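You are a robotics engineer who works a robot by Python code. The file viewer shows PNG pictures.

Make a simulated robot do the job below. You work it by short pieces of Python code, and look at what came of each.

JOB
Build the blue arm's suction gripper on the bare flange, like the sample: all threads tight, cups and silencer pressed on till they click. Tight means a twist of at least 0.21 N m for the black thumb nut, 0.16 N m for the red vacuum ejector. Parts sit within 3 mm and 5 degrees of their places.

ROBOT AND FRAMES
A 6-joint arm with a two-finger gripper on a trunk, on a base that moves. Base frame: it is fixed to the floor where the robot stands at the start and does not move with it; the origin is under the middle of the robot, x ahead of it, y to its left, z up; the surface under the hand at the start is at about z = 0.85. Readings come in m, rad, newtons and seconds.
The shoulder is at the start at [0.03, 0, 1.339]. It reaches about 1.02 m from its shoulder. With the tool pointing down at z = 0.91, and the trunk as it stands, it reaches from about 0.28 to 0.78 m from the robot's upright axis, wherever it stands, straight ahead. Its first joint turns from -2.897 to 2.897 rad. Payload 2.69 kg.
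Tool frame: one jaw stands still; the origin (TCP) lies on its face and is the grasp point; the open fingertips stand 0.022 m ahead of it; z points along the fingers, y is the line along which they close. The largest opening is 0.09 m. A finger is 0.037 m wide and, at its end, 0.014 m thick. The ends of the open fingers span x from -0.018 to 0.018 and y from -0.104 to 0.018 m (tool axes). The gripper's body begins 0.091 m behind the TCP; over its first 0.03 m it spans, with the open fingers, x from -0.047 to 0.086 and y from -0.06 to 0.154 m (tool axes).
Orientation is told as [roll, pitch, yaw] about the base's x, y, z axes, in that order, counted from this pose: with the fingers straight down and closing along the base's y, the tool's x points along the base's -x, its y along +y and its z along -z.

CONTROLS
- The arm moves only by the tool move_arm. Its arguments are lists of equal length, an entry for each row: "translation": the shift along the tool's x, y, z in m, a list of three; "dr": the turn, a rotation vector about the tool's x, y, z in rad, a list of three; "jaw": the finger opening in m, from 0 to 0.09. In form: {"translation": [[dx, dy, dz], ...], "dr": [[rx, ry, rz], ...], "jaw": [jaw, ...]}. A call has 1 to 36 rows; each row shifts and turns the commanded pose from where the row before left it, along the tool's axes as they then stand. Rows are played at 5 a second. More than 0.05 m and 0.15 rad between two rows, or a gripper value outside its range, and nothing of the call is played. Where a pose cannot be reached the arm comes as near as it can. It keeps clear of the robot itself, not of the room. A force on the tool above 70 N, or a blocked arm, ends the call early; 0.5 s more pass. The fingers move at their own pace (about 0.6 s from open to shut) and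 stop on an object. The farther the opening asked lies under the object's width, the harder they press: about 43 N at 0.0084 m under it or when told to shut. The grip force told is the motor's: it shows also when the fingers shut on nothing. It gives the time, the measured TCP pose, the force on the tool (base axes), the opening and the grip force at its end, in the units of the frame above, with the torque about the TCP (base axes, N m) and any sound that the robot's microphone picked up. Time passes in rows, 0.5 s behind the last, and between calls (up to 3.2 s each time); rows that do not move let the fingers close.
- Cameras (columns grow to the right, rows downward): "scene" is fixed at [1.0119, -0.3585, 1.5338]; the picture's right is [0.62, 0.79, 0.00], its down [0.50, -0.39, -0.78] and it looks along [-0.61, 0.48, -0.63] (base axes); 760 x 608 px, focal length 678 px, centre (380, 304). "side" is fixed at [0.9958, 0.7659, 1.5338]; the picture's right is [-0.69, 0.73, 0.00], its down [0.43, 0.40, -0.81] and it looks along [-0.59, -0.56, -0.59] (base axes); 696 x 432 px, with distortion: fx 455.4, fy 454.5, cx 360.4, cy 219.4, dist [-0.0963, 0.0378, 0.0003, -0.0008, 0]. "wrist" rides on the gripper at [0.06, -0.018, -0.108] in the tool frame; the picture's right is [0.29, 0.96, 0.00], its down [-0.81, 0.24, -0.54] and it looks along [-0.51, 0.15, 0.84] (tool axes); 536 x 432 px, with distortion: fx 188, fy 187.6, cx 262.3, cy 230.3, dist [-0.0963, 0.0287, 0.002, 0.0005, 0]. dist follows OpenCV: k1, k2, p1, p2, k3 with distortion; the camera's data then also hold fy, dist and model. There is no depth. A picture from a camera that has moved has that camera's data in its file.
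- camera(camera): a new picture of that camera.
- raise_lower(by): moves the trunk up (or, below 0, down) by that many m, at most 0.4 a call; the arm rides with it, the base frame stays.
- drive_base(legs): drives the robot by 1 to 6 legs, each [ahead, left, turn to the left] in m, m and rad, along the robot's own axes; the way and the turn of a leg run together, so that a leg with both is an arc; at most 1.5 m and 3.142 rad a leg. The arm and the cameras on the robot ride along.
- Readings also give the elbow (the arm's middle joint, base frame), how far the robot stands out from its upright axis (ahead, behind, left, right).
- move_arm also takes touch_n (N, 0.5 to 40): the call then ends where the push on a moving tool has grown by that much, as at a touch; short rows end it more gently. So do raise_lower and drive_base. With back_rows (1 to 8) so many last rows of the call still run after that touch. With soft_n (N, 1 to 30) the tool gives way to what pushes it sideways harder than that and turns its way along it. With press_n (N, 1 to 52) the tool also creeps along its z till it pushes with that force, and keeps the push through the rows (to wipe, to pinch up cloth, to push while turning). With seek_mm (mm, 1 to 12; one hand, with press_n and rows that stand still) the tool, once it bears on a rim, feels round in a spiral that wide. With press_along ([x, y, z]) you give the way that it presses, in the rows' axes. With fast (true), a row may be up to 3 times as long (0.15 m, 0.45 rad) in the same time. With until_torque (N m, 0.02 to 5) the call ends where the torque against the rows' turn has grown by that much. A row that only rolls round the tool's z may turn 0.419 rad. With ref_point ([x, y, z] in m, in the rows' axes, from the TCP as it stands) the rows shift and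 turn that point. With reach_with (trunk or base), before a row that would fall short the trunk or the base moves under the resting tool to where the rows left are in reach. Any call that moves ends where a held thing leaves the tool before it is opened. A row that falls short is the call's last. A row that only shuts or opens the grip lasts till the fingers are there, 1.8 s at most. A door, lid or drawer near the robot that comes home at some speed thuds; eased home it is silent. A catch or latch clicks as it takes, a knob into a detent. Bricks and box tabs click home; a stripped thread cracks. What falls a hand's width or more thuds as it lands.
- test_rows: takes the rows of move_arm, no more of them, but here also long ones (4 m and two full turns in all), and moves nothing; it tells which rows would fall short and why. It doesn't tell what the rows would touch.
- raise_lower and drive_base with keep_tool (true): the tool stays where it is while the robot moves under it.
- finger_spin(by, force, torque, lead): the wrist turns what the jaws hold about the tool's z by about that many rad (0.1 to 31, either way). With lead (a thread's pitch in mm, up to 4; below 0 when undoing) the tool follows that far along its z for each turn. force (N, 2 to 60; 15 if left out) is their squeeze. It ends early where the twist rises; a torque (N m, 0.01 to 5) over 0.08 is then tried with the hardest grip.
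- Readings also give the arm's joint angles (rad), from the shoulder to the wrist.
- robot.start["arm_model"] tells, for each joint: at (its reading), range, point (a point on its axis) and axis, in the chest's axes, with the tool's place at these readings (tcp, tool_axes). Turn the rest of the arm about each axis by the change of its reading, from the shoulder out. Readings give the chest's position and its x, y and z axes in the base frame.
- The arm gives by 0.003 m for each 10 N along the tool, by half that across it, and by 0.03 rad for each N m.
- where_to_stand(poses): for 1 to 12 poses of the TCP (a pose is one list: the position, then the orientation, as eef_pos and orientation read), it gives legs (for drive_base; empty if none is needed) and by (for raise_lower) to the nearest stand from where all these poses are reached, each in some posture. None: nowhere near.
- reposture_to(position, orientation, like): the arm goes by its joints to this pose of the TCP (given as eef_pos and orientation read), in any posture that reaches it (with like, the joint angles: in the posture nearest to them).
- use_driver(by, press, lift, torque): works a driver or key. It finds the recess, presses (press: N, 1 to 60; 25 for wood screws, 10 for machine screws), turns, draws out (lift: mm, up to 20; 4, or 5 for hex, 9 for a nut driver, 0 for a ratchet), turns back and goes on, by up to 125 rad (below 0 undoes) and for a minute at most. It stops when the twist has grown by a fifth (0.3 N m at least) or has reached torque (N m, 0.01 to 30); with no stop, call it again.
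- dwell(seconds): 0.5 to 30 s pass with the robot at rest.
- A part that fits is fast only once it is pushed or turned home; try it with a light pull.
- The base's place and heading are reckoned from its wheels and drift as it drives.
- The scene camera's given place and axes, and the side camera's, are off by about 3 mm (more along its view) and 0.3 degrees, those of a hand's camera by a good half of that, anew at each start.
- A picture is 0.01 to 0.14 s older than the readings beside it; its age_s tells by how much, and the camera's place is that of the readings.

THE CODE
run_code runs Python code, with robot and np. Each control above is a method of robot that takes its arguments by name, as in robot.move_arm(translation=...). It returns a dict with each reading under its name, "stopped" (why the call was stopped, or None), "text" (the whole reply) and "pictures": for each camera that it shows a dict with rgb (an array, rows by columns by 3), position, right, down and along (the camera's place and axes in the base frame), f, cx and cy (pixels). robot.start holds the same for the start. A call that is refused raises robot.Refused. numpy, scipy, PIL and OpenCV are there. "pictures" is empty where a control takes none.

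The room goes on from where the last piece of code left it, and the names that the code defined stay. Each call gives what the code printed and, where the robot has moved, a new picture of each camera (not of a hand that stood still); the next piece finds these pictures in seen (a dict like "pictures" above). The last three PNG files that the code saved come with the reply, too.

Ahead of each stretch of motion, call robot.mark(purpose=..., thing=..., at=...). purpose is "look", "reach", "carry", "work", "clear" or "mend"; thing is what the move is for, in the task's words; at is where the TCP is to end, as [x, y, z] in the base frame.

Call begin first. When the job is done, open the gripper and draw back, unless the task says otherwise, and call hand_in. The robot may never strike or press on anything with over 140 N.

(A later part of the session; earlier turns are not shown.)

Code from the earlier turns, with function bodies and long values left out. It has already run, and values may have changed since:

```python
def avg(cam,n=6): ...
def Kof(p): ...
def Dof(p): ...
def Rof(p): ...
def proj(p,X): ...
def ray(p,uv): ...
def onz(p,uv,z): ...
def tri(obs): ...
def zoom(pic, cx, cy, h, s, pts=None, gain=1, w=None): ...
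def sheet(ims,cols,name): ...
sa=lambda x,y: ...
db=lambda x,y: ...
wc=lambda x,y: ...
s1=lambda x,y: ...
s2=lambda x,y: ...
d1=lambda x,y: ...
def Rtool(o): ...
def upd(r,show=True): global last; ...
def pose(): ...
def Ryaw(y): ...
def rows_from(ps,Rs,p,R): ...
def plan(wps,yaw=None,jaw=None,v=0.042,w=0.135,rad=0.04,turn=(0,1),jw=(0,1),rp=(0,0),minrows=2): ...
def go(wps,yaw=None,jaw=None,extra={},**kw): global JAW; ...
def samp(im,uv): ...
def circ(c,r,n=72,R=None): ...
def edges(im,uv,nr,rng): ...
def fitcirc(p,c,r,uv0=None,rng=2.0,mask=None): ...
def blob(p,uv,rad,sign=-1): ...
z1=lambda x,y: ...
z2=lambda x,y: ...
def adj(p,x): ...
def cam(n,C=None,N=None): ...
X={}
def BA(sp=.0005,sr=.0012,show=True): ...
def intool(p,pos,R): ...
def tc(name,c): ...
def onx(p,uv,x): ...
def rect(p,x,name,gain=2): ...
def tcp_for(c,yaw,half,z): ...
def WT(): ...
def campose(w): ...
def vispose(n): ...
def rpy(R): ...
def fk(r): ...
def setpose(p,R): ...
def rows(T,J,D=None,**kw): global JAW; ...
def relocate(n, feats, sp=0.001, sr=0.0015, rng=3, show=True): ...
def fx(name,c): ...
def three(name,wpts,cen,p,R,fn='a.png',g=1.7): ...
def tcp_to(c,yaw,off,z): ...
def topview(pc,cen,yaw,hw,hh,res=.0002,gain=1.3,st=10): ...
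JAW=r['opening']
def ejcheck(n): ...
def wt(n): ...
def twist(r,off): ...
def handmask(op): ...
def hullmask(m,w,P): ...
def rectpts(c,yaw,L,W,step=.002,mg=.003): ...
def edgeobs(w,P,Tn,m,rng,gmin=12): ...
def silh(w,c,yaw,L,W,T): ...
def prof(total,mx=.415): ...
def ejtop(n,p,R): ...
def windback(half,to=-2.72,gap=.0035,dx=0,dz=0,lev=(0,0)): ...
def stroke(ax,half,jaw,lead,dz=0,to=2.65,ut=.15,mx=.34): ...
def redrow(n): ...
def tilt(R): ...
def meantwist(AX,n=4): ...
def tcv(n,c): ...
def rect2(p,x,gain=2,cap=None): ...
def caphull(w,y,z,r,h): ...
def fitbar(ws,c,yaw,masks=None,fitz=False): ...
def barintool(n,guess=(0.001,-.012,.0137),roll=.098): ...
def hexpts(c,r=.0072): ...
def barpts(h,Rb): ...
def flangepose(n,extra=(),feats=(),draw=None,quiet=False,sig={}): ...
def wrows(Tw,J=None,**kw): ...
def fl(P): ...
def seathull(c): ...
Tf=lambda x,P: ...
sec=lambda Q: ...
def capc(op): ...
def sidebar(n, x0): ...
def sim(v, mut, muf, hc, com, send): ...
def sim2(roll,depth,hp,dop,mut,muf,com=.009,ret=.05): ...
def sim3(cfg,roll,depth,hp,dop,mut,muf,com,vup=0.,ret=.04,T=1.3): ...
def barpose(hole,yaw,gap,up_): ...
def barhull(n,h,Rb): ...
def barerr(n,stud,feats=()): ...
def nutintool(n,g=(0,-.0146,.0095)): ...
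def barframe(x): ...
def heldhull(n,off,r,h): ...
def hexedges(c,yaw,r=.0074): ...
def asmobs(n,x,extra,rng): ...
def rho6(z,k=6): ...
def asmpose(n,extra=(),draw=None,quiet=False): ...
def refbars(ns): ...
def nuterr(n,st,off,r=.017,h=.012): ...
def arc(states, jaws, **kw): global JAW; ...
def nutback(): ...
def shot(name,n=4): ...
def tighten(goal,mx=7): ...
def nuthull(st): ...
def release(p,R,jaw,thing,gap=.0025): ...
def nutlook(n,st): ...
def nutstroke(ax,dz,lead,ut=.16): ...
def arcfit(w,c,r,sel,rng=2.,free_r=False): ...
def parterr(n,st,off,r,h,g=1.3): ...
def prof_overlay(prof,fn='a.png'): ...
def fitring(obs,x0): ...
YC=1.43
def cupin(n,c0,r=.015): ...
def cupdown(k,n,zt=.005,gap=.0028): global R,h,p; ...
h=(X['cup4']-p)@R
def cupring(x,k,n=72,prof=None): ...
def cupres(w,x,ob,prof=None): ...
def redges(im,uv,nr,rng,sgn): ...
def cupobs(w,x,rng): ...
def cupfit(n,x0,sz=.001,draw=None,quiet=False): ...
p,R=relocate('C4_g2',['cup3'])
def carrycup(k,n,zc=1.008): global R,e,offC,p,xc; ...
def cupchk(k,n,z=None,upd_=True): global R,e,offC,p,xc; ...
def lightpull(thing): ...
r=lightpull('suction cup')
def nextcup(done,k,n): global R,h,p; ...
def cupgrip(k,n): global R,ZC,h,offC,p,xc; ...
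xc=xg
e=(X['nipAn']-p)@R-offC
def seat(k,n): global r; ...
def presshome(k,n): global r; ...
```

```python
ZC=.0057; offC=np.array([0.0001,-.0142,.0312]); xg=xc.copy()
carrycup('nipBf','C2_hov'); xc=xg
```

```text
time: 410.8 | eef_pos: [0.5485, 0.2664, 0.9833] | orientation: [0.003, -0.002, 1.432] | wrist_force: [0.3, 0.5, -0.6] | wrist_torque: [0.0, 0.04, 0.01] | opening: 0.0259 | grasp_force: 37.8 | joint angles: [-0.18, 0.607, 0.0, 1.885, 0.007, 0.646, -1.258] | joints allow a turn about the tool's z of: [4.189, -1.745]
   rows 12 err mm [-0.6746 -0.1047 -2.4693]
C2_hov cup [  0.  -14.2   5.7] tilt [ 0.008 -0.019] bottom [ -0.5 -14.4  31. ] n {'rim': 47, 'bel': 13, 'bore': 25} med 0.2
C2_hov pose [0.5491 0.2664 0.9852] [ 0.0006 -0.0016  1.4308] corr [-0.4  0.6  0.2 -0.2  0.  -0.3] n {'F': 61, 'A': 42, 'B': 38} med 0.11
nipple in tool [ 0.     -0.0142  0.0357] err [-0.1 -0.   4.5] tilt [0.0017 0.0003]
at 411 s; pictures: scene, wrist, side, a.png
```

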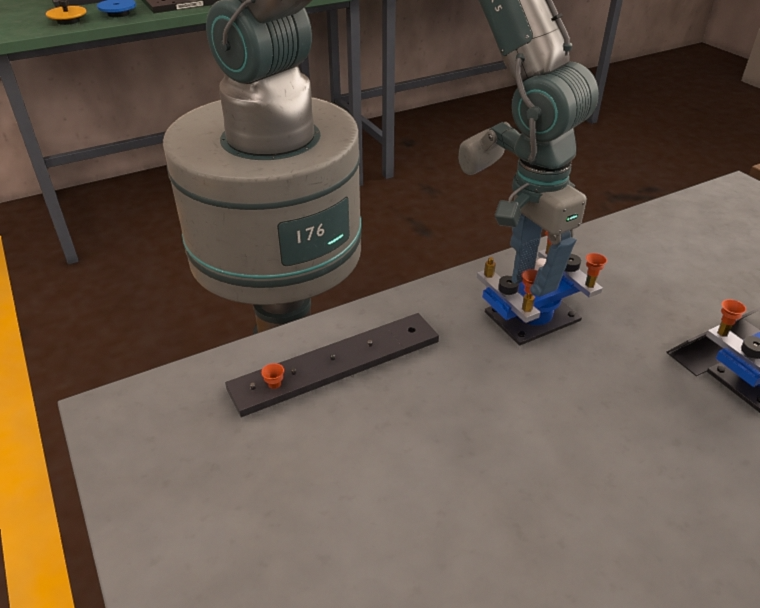

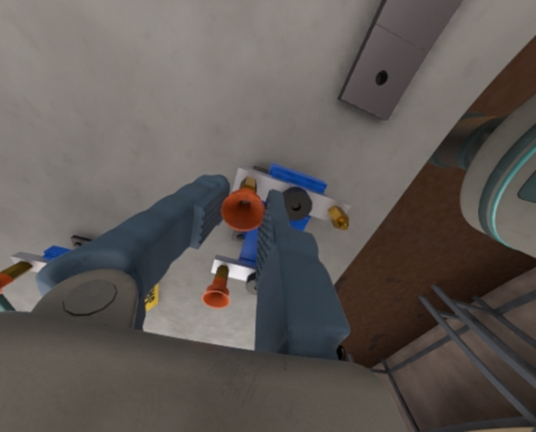

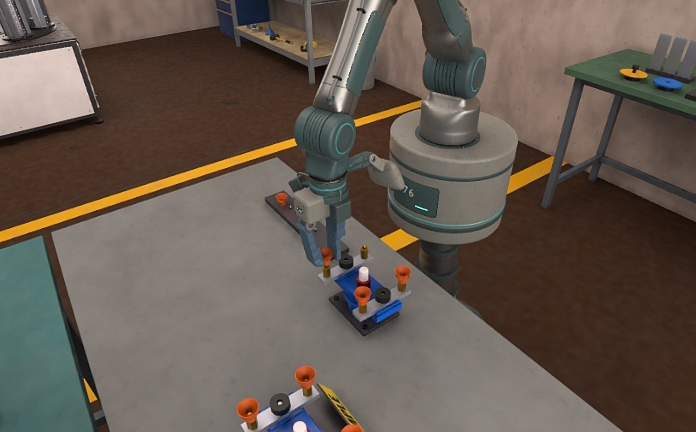

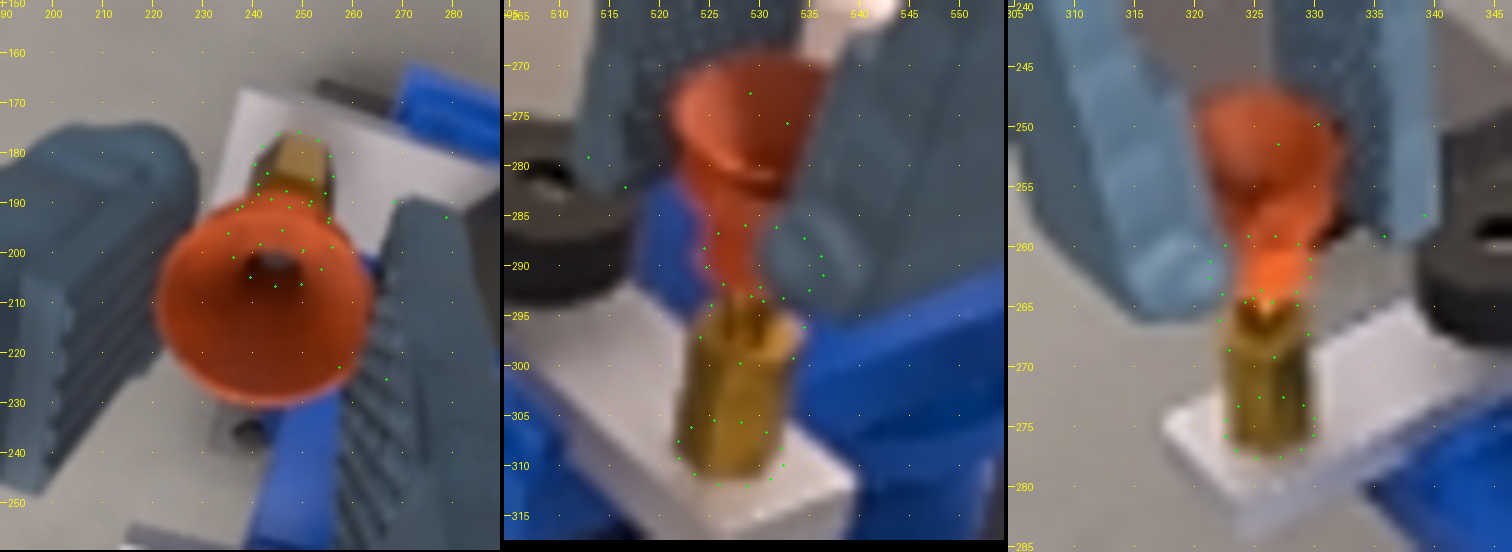

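```python
ok=seat('nipBf','C2'); print(ok)
if ok: presshome('nipBf','C2')
```

```text
time: 412.3 | eef_pos: [0.5494, 0.266, 0.9794] | orientation: [0.005, -0.002, 1.432] | wrist_force: [-1.6, 0.9, -1.0] | wrist_torque: [0.0, 0.04, -0.02] | opening: 0.0259 | grasp_force: 38.3 | joint angles: [-0.178, 0.62, 0.0, 1.883, 0.007, 0.639, -1.26] | joints allow a turn about the tool's z of: [4.189, -1.745] | stopped in row 5: the force on the tool changed by as much as was asked; the commanded pose now lies on the row's line, as far along as the tool got
C2_t cup [ -0.2 -14.3   5.7] tilt [0.004 0.004] bottom [ -0.1 -14.4  31.1] n {'rim': 49, 'bel': 13, 'bore': 26} med 0.24
C2_t pose [0.5491 0.2661 0.9796] [ 0.0024 -0.0028  1.4296] corr [-0.7 -0.4  0.1 -0.5  0.1  0. ] n {'F': 64, 'A': 43, 'B': 39} med 0.11
nipple in tool [-0.0002 -0.0143  0.03  ] err [-0.3 -0.1 -1.2] tilt [0.0031 0.002 ]
False
at 412 s; pictures: scene, wrist, side, a.png
```

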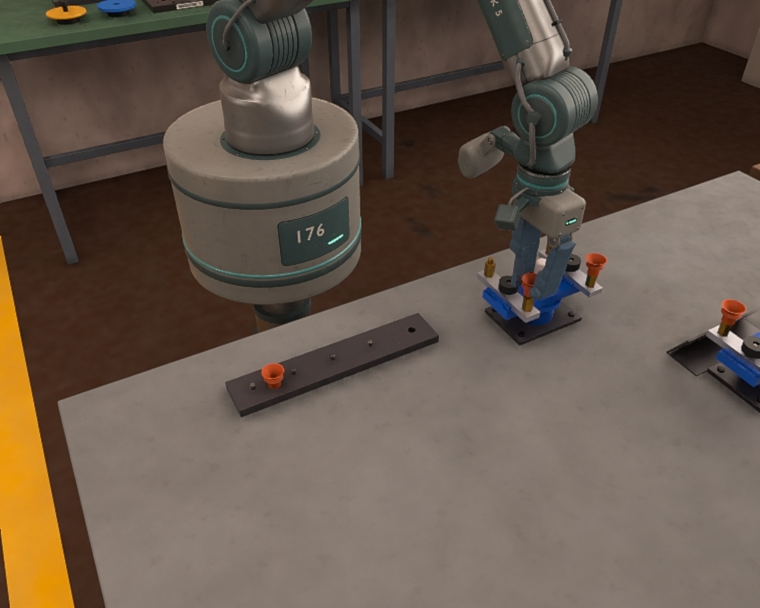

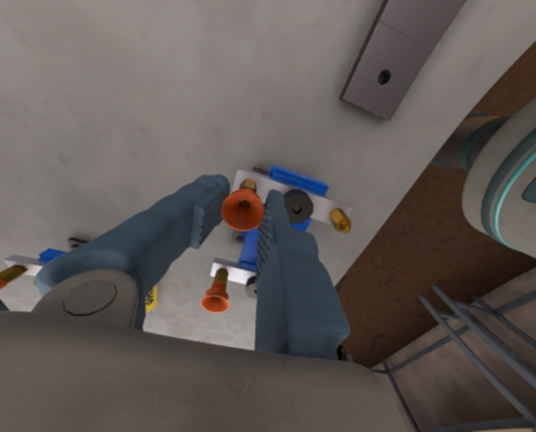

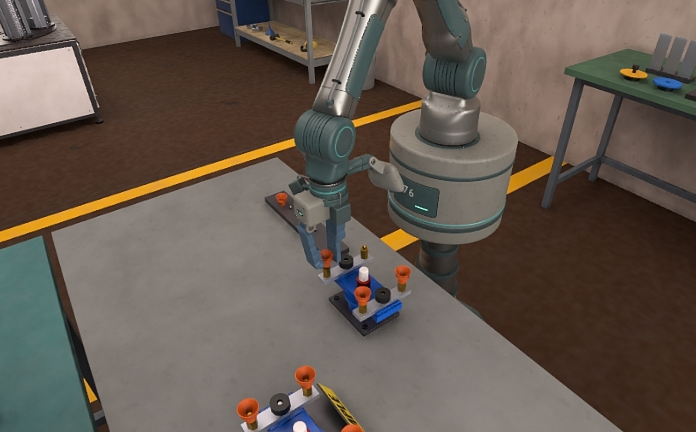

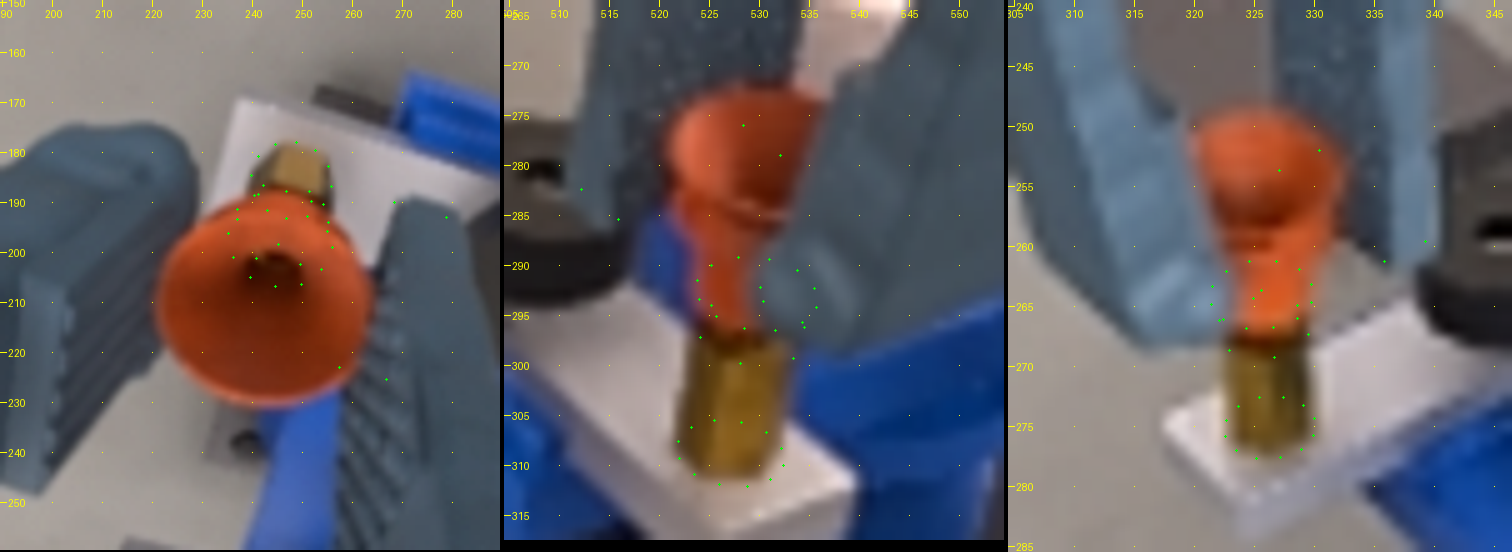

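```python
robot.mark(purpose='carry',thing='suction cup',at=(p+R@[-.0003,.0006,.0055]).tolist())
r=rows([[-.0003,.0006,0]]+[[0,0,.0014]]*4,JAW,touch_n=5)
cupchk('nipBf','C2_t2',upd_=False)
```

```text
time: 413.7 | eef_pos: [0.5479, 0.2665, 0.9738] | orientation: [0.003, -0.002, 1.43] | wrist_force: [-0.4, -1.0, 0.1] | wrist_torque: [-0.06, 0.0, 0.0] | opening: 0.0259 | grasp_force: 38.0 | joint angles: [-0.18, 0.627, 0.0, 1.888, 0.005, 0.625, -1.257] | joints allow a turn about the tool's z of: [4.189, -1.745]
C2_t2 cup [  0.1 -14.2   5.7] tilt [ 0.019 -0.035] bottom [ -0.8 -14.6  31. ] n {'rim': 47, 'bel': 12, 'bore': 26} med 0.14
C2_t2 pose [0.5489 0.266  0.975 ] [ 0.0015 -0.0025  1.431 ] corr [-0.   0.1 -0.3 -0.2 -0.  -0. ] n {'F': 56, 'A': 43, 'B': 32} med 0.1
nipple in tool [-0.0003 -0.0144  0.0254] err [-0.4 -0.2 -5.8] tilt [0.0027 0.0012]
at 414 s; pictures: scene, wrist, side, a.png
```

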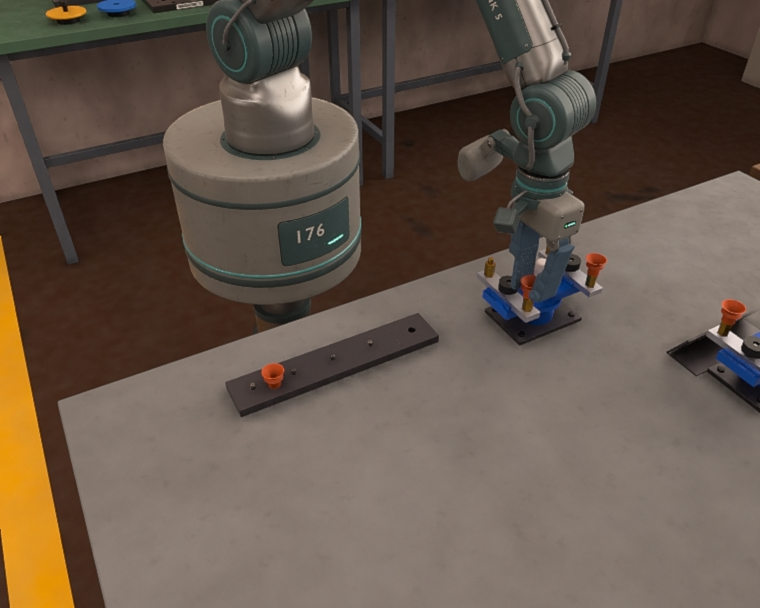

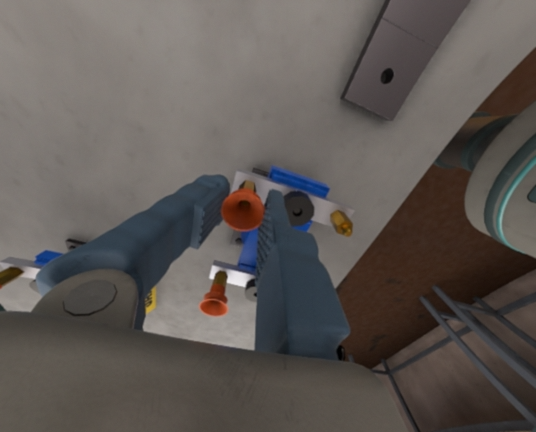

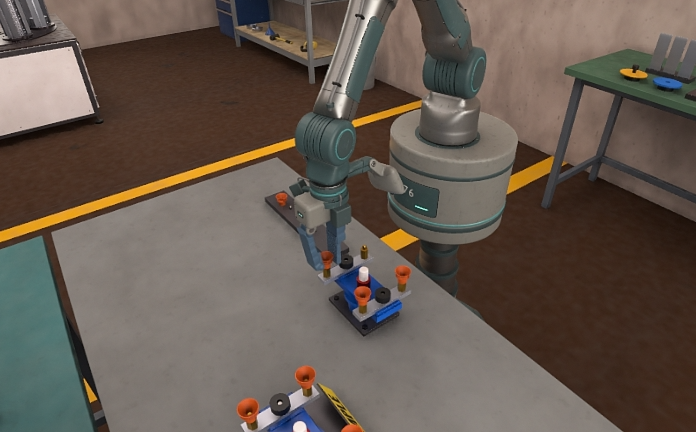

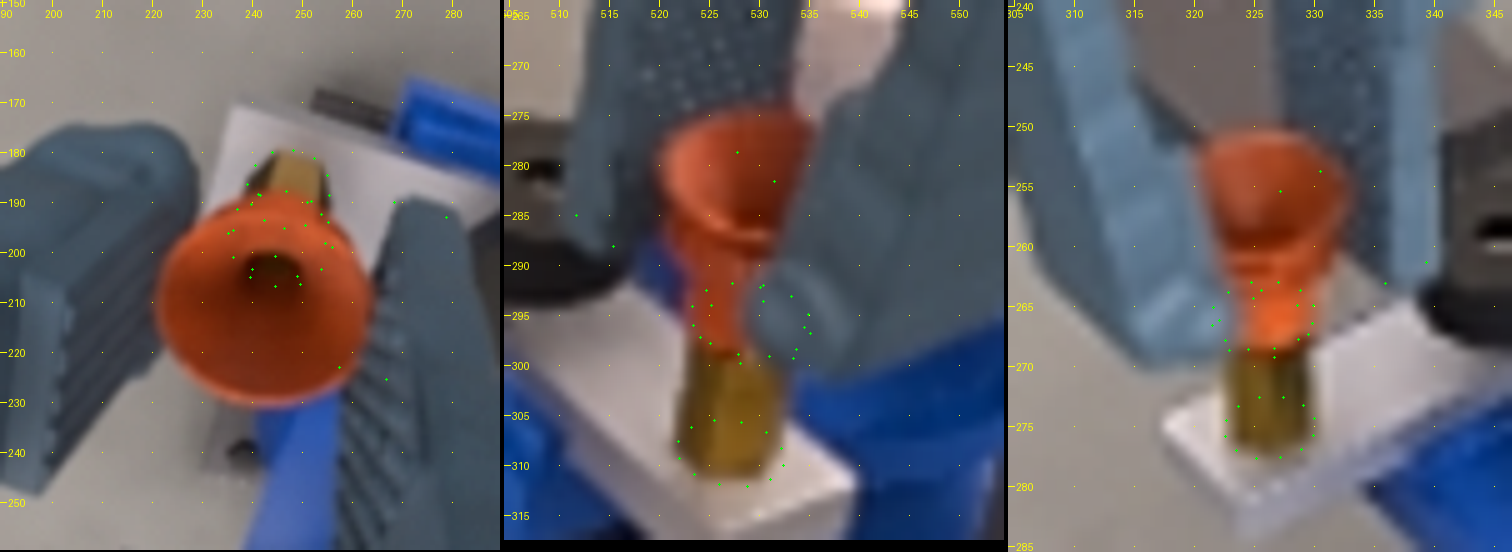

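```python
presshome('nipBf','C2')
```

```text
time: 415.0 | eef_pos: [0.5479, 0.2656, 0.9723] | orientation: [-0.005, -0.005, 1.429] | wrist_force: [-3.1, -0.7, 16.1] | mean force: [-2.12, -0.02, 13.56] | wrist_torque: [-0.02, -0.14, 0.01] | opening: 0.0259 | grasp_force: 37.5 | joint angles: [-0.18, 0.634, 0.0, 1.887, 0.002, 0.613, -1.255] | joints allow a turn about the tool's z of: [4.189, -1.745] | heard: snap
C2_p cup [  0.1 -14.    5.6] tilt [ 0.005 -0.027] bottom [ -0.6 -14.1  31. ] n {'rim': 44, 'bel': 9, 'bore': 25} med 0.2
C2_p pose [0.5488 0.2664 0.9725] [-0.0078 -0.0025  1.4309] corr [-0.7 -0.  -0.  -0.3  0.3 -0.2] n {'F': 52, 'A': 44, 'B': 34} med 0.1
nipple in tool [ 0.     -0.0144  0.0231] err [-0.1 -0.2 -8.1] tilt [ 0.0013 -0.008 ]
time: 415.9 | eef_pos: [0.5478, 0.2656, 0.9723] | orientation: [-0.005, -0.005, 1.429] | wrist_force: [2.1, 1.5, 0.8] | mean force: [0.27, 2.54, 1.94] | wrist_torque: [0.0, -0.2, 0.04] | opening: 0.0259 | grasp_force: 37.5 | joint angles: [-0.18, 0.628, 0.0, 1.894, 0.003, 0.611, -1.255] | joints allow a turn about the tool's z of: [4.189, -1.745]
time: 416.8 | eef_pos: [0.5478, 0.2656, 0.9723] | orientation: [-0.005, -0.005, 1.429] | wrist_force: [1.6, 3.4, -2.6] | mean force: [1.19, 2.95, -2.18] | wrist_torque: [-0.06, -0.33, 0.02] | opening: 0.0259 | grasp_force: 37.5 | joint angles: [-0.18, 0.627, 0.0, 1.895, 0.003, 0.611, -1.257] | joints allow a turn about the tool's z of: [4.189, -1.745]
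steps mm 5.854545454545455 1.5137254901960782
C2_pull cup [ -0.1 -14.2   5.7] tilt [ 0.01 -0.02] bottom [ -0.6 -14.4  31. ] n {'rim': 47, 'bel': 8, 'bore': 26} med 0.22
C2_pull pose [0.5488 0.2664 0.9725] [-0.007  -0.002   1.4321] corr [-0.8 -0.   0.1 -0.4  0.3 -0.2] n {'F': 52, 'A': 44, 'B': 35} med 0.1
nipple in tool [ 0.0001 -0.0144  0.023 ] err [-0.  -0.2 -8.2] tilt [ 0.001  -0.0072]
at 417 s; pictures: scene, wrist, side, a.png
```

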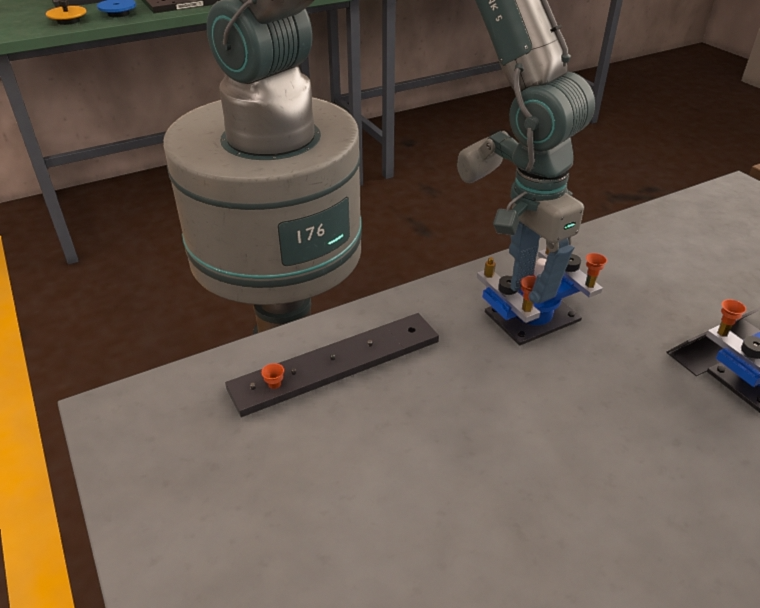

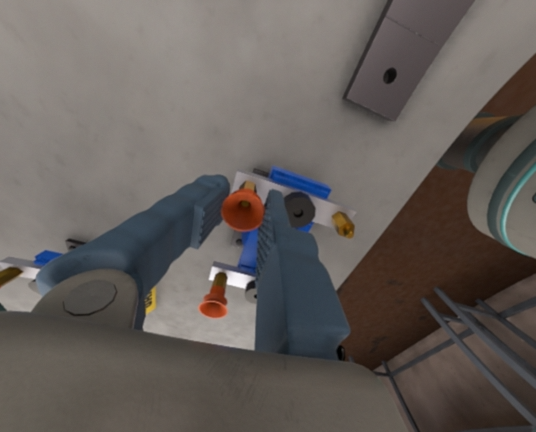

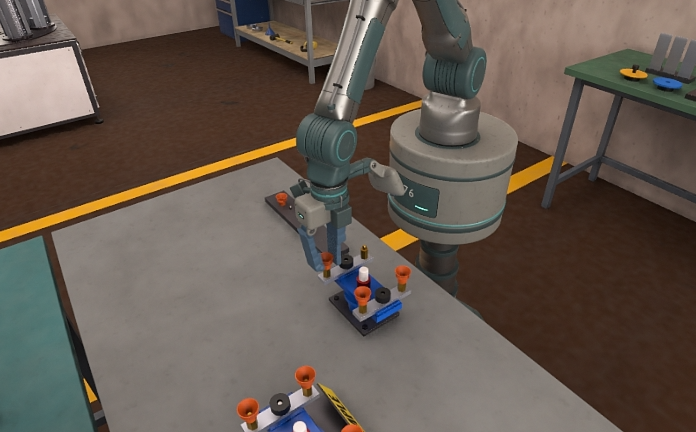

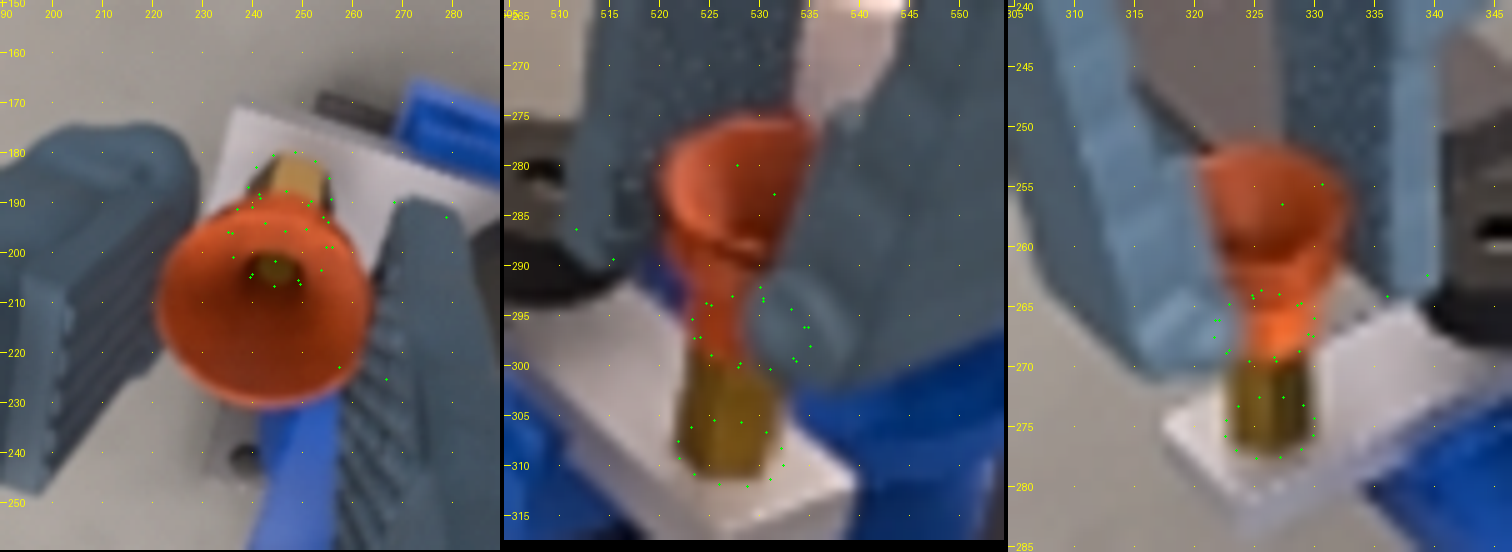

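```python
nextcup('nipBf','cup1','C1_pre'); print(cupfit('C1_pre',np.r_[h,0,0],sz=.002)[0])
```

```text
time: 418.0 | eef_pos: [0.5423, 0.2674, 0.9724] | orientation: [0.005, -0.007, 1.432] | wrist_force: [-0.5, 0.0, -0.2] | wrist_torque: [0.0, -0.03, 0.02] | opening: 0.0402 | grasp_force: 0.1 | joint angles: [-0.178, 0.621, 0.0, 1.906, 0.012, 0.613, -1.265] | joints allow a turn about the tool's z of: [4.189, -1.745]
time: 421.8 | eef_pos: [0.3959, -0.0625, 0.9222] | orientation: [0.012, -0.002, 1.432] | wrist_force: [-0.4, -0.4, 0.1] | wrist_torque: [0.02, -0.01, -0.02] | opening: 0.0402 | grasp_force: 0.0 | joint angles: [0.571, 0.609, 0.0, 2.175, -0.007, 0.367, -1.998] | joints allow a turn about the tool's z of: [4.887, -1.047]
   rows 13 err mm [ 1.6433  3.2465 -0.4415]
   cup1 [239.7 189.5] [-1.89 -0.95] 15.29 0.1
C1_pre vis [ 0.3949 -0.0622  0.9222] [ 0.0106 -0.0002  1.4348] corr [ 1.4  0.6  0.3  0.2 -0.4 -0.1] res [0.1 0. ]
[ 0.0037 -0.0202  0.0354] (array([ 0.0037, -0.0203,  0.0354]), np.float64(0.01524152676825756), np.float64(0.09508113892797257))
C1_pre cup [  3.6 -20.3  35.7] tilt [ 0.012 -0.028] bottom [  2.9 -20.6  61. ] n {'rim': 56, 'bel': 9, 'bore': 25} med 0.08
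[ 0.0036 -0.0203  0.0357  0.012  -0.0279]
at 422 s; pictures: scene, wrist, side, a.png
```

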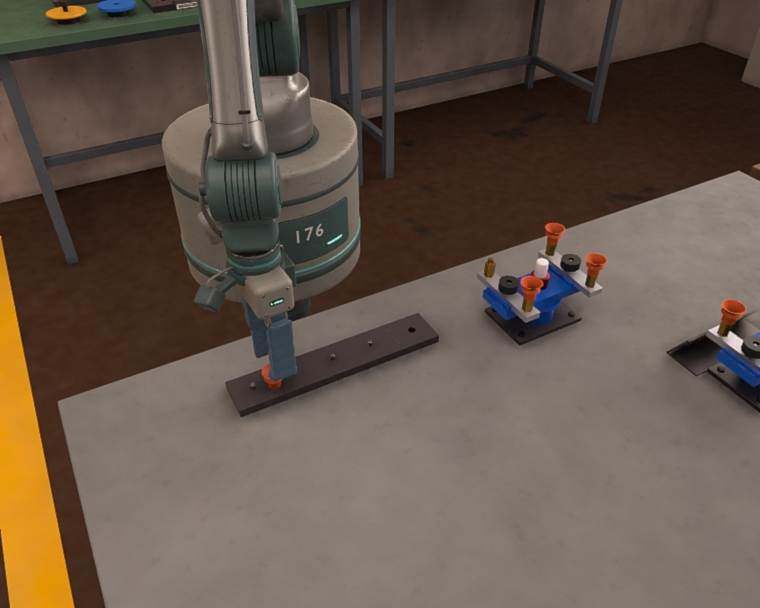

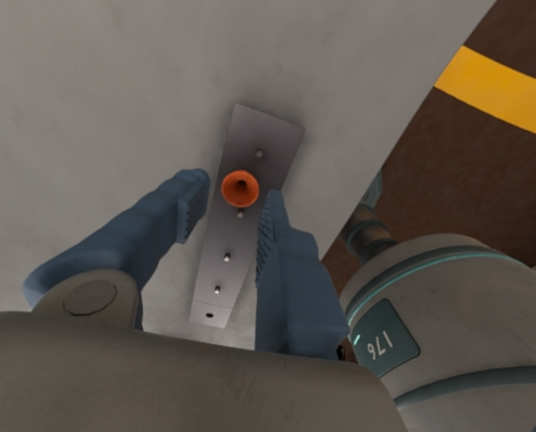

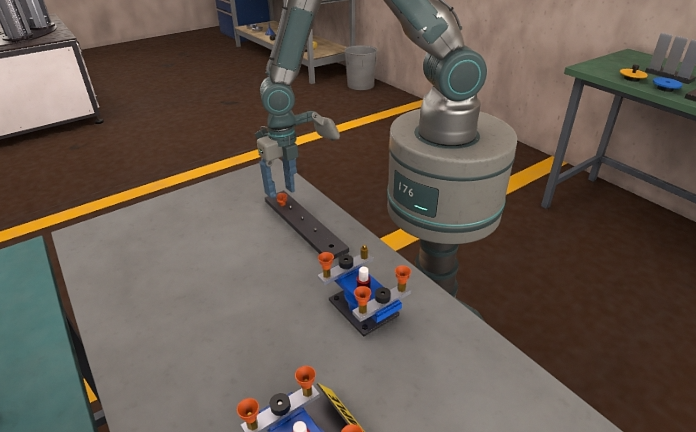

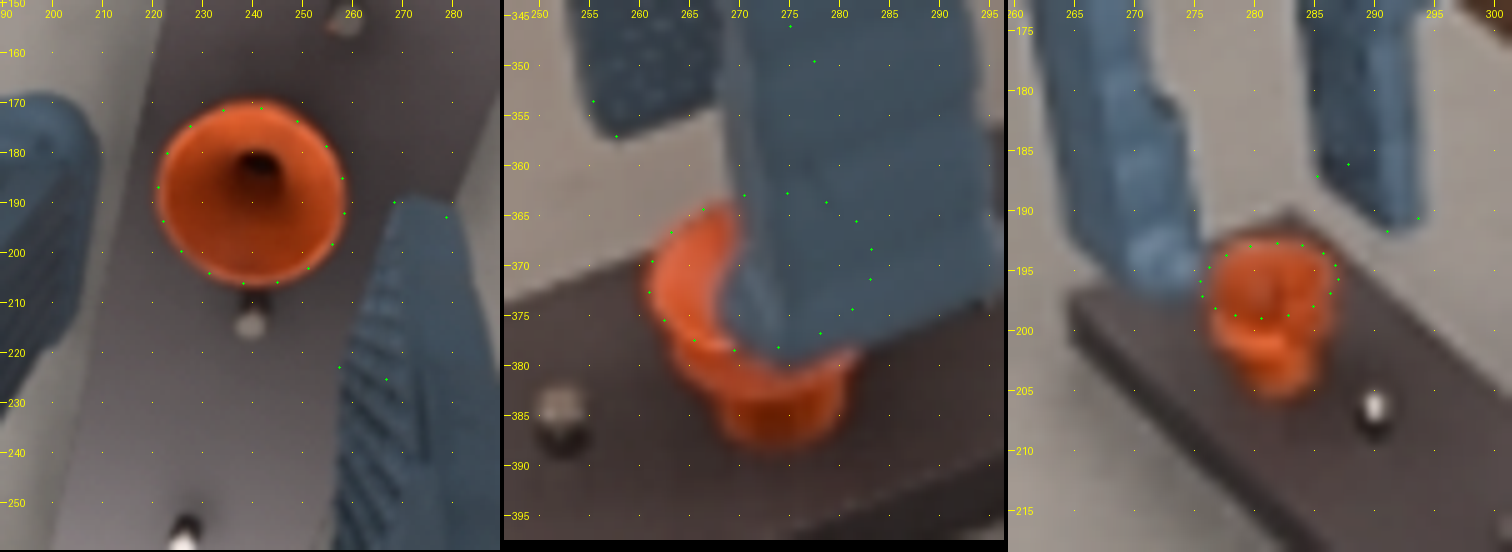

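```python
pg=[(onz(cam('C1_pre'),uv,.870)-X['cup1'])@Ryaw(YC) for uv in ((259,153),(239.6,214.5))]; print(pg)
if all(abs(g[0])>.0225 or abs(g[1])<.008 for g in pg):
    cupdown('cup1','C1_at',gap=.0035)
    if abs(h[0])<.003 and -.022<h[1]<-.0152 and abs(h[2]-.005)<.003: cupgrip('cup1','C1_g')
```

```text
[array([0.0287, 0.0074, 0.0166]), array([-0.0312,  0.0057,  0.0166])]
time: 423.3 | eef_pos: [0.3941, -0.0676, 0.8917] | orientation: [-0.005, -0.003, 1.426] | wrist_force: [0.0, -0.1, 0.0] | wrist_torque: [0.0, 0.0, 0.01] | opening: 0.0402 | grasp_force: 0.0 | joint angles: [0.586, 0.681, 0.0, 2.168, 0.021, 0.286, -2.032] | joints allow a turn about the tool's z of: [5.061, -0.873]
   rows 5 err mm [-1.6419 -1.643   0.0585]
C1_at vis [ 0.3946 -0.068   0.8922] [-0.0067 -0.0034  1.4238] corr [-0.1  0.1 -0.   0.   0.   0. ] res [-0.  0.]
cup in tool [-0.0023 -0.0193  0.0057] (array([-0.0023, -0.0193,  0.0057]), np.float64(0.015318922115416848), np.float64(0.09069646064685939))
time: 425.0 | eef_pos: [0.3986, -0.0661, 0.8917] | orientation: [0.001, -0.006, 1.424] | wrist_force: [0.4, -0.5, 1.7] | mean force: [-0.05, -0.02, 0.15] | wrist_torque: [0.0, -0.04, 0.0] | opening: 0.0256 | grasp_force: 37.6 | joint angles: [0.581, 0.686, 0.0, 2.159, 0.024, 0.297, -2.028] | joints allow a turn about the tool's z of: [5.061, -1.047]
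ZC 0.00488970648830612
C1_g cup [ -0.9 -14.3   5. ] tilt [-0.019  0.01 ] bottom [ -0.6 -13.8  30.4] n {'rim': 52, 'bel': 23, 'bore': 26} med 0.19
offC [-0.0009 -0.014   0.0304]
at 425 s; pictures: scene, wrist, side, a.png, b.png
```

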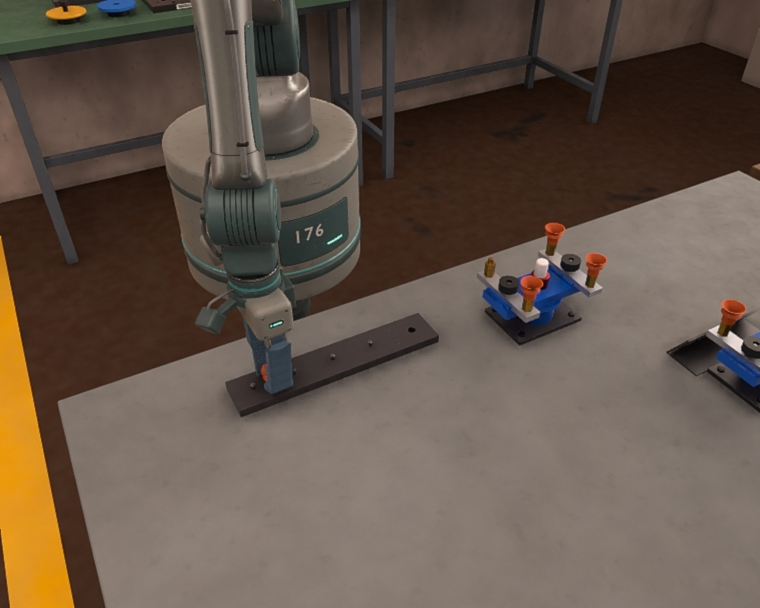

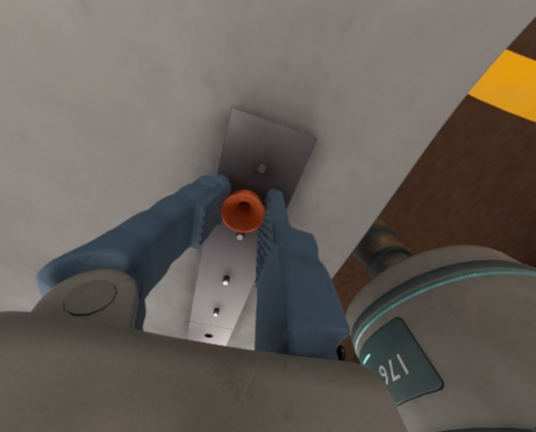

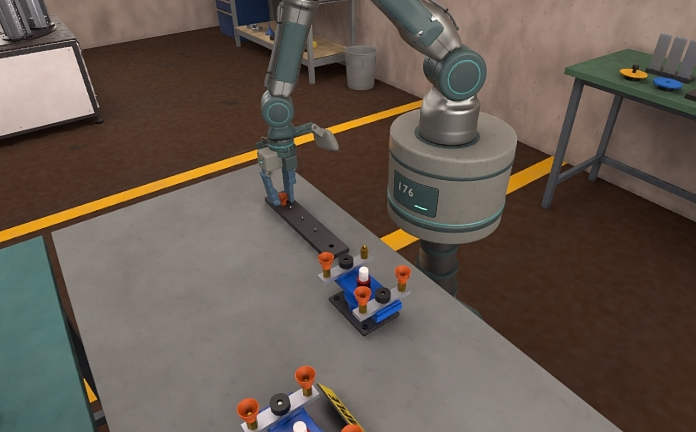

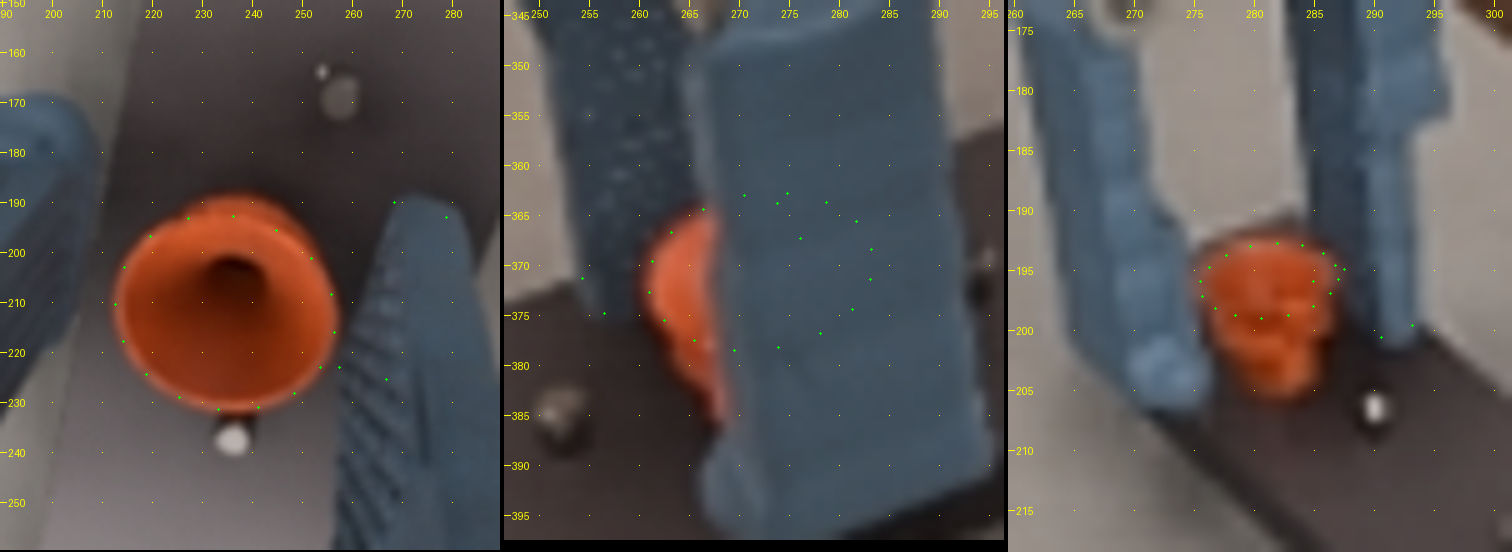

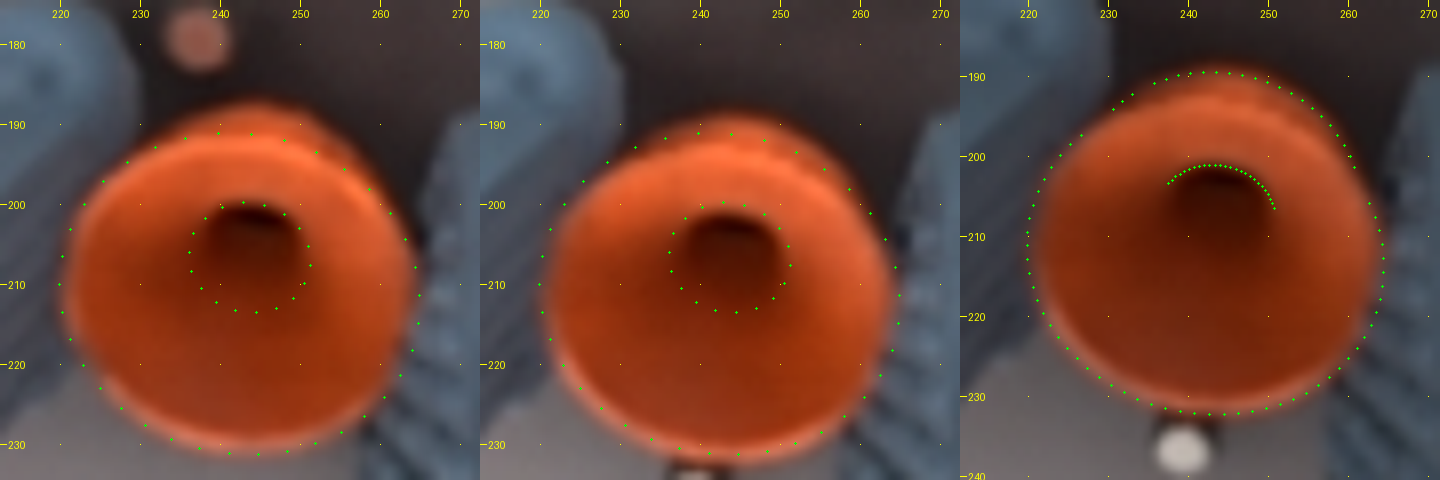

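```python
offC=np.array([-.0005,-.0143,.0302]); xg=xc.copy()
carrycup('nipBn','C1_hov'); xc=xg
```

```text
time: 428.7 | eef_pos: [0.4581, 0.2821, 0.9822] | orientation: [-0.002, 0.006, 1.43] | wrist_force: [0.4, -0.2, 0.2] | wrist_torque: [0.01, -0.01, 0.0] | opening: 0.0256 | grasp_force: 37.4 | joint angles: [-0.257, 0.476, 0.0, 2.161, -0.016, 0.503, -1.161] | joints allow a turn about the tool's z of: [4.189, -1.745]
   rows 13 err mm [-0.2111  0.6488 -2.5693]
C1_hov cup [ -0.7 -14.1   4.9] tilt [ 0.002 -0.019] bottom [ -1.2 -14.1  30.3] n {'rim': 45, 'bel': 12, 'bore': 25} med 0.22
C1_hov pose [0.4575 0.2827 0.9837] [-0.0028  0.01    1.4306] corr [-0.3  1.4  0.5 -0.1 -0.1  0.2] n {'F': 43, 'A': 36, 'B': 57} med 0.1
nipple in tool [ 0.0003 -0.0152  0.0342] err [ 0.8 -0.9  4. ] tilt [-0.0103 -0.0014]
at 429 s; pictures: scene, wrist, side, a.png
```

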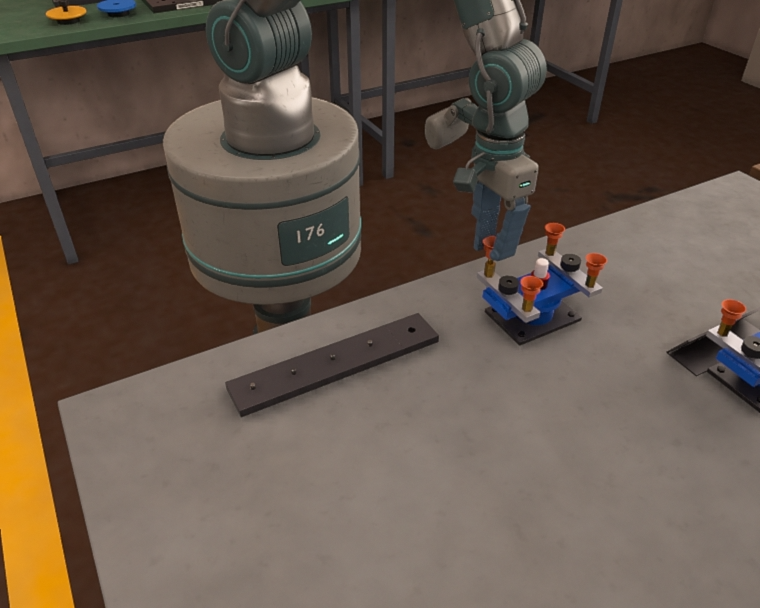

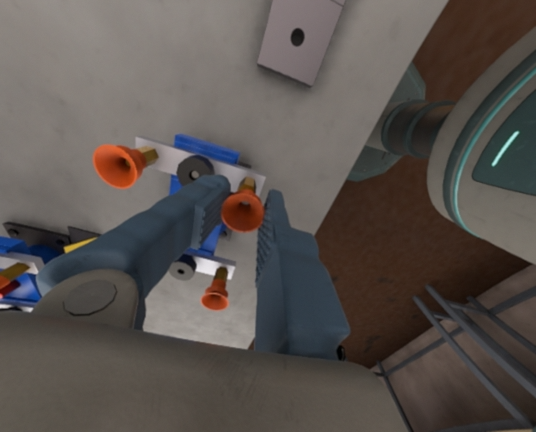

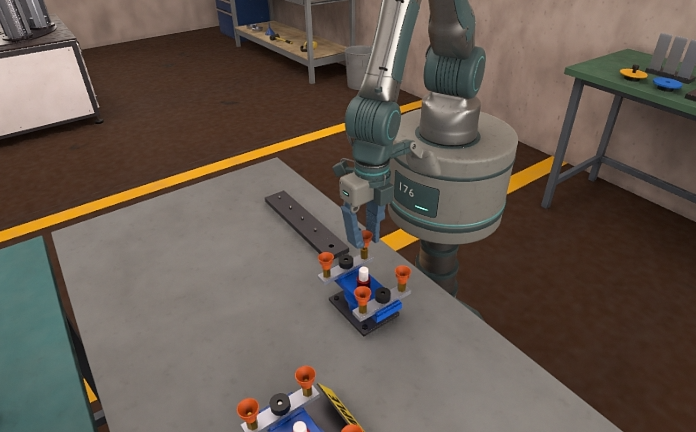

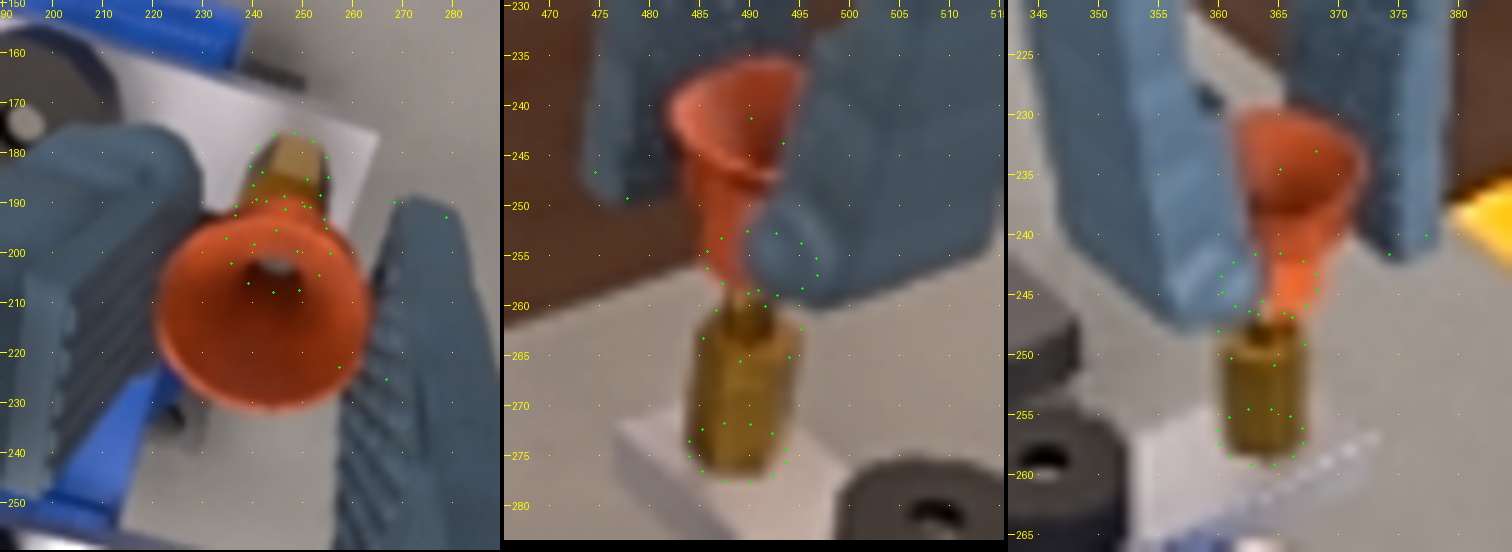

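```python
robot.mark(purpose='carry',thing='suction cup',at=(p+R@[e[0],e[1],e[2]+.0065]).tolist())
r=rows([[.0005,-.0006,.0008],[0,0,.0015]]+[[0,0,.0021]]*4,JAW,touch_n=5)
cupchk('nipBn','C1_t',upd_=False)
if e[2]<-.004: presshome('nipBn','C1')
```

```text
time: 430.2 | eef_pos: [0.4584, 0.2821, 0.9729] | orientation: [-0.002, 0.006, 1.43] | wrist_force: [-1.0, 1.9, 0.4] | wrist_torque: [0.05, 0.0, 0.03] | opening: 0.0256 | grasp_force: 36.8 | joint angles: [-0.255, 0.499, 0.0, 2.159, -0.016, 0.483, -1.162] | joints allow a turn about the tool's z of: [4.189, -1.745]
C1_t cup [ -0.6 -14.    4.8] tilt [-0.005 -0.019] bottom [ -1.1 -13.9  30.2] n {'rim': 47, 'bel': 11, 'bore': 26} med 0.2
C1_t pose [0.4588 0.2816 0.9742] [-0.0016  0.0094  1.4303] corr [-0.2  0.3 -0.6 -0.2 -0.  -0. ] n {'F': 47, 'A': 39, 'B': 47} med 0.1
nipple in tool [-0.0006 -0.0138  0.0247] err [-0.1  0.5 -5.5] tilt [-0.0095 -0.0003]
time: 431.6 | eef_pos: [0.4578, 0.2811, 0.9705] | orientation: [-0.009, 0.005, 1.431] | wrist_force: [-7.0, 1.7, 14.3] | mean force: [-4.63, 0.14, 14.02] | wrist_torque: [0.05, -0.18, 0.05] | opening: 0.0252 | grasp_force: 36.1 | joint angles: [-0.255, 0.506, 0.0, 2.161, -0.019, 0.468, -1.161] | joints allow a turn about the tool's z of: [4.189, -1.745] | heard: snap
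C1_p cup [ -0.4 -13.8   4.8] tilt [ 0.01  -0.057] bottom [ -1.9 -14.1  30.2] n {'rim': 47, 'bel': 9, 'bore': 26} med 0.2
C1_p pose [0.4581 0.2814 0.9716] [-0.0099  0.0066  1.4301] corr [ 0.3  0.2 -0.6 -0.3 -0.2  0.2] n {'F': 48, 'A': 40, 'B': 45} med 0.1
nipple in tool [-0.0007 -0.0142  0.0222] err [-0.2  0.1 -8. ] tilt [-0.0079 -0.0089]
time: 432.5 | eef_pos: [0.4577, 0.2811, 0.9705] | orientation: [-0.008, 0.007, 1.43] | wrist_force: [-3.4, 0.2, -0.2] | mean force: [-4.06, 0.65, 0.96] | wrist_torque: [-0.01, -0.25, -0.02] | opening: 0.0256 | grasp_force: 36.2 | joint angles: [-0.257, 0.503, 0.0, 2.164, -0.023, 0.468, -1.155] | joints allow a turn about the tool's z of: [4.189, -1.745]
time: 433.4 | eef_pos: [0.4576, 0.2812, 0.9705] | orientation: [-0.008, 0.009, 1.428] | wrist_force: [0.0, -1.6, -3.6] | mean force: [-0.43, -0.76, -2.87] | wrist_torque: [-0.05, -0.31, -0.05] | opening: 0.0256 | grasp_force: 37.2 | joint angles: [-0.258, 0.501, 0.0, 2.168, -0.026, 0.466, -1.15] | joints allow a turn about the tool's z of: [4.189, -1.745]
steps mm 5.200000000000001 1.1267973856209148
C1_pull cup [ -0.6 -14.    4.8] tilt [-0.002 -0.045] bottom [ -1.7 -14.   30.1] n {'rim': 49, 'bel': 8, 'bore': 26} med 0.22
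C1_pull pose [0.4581 0.2815 0.9718] [-0.0088  0.0109  1.4293] corr [ 0.1  0.3 -0.8 -0.1 -0.1 -0.1] n {'F': 48, 'A': 40, 'B': 45} med 0.1
nipple in tool [-0.0007 -0.0143  0.0224] err [-0.2  0.  -7.8] tilt [-0.012  -0.0071]
at 433 s; pictures: scene, wrist, side, a.png
```

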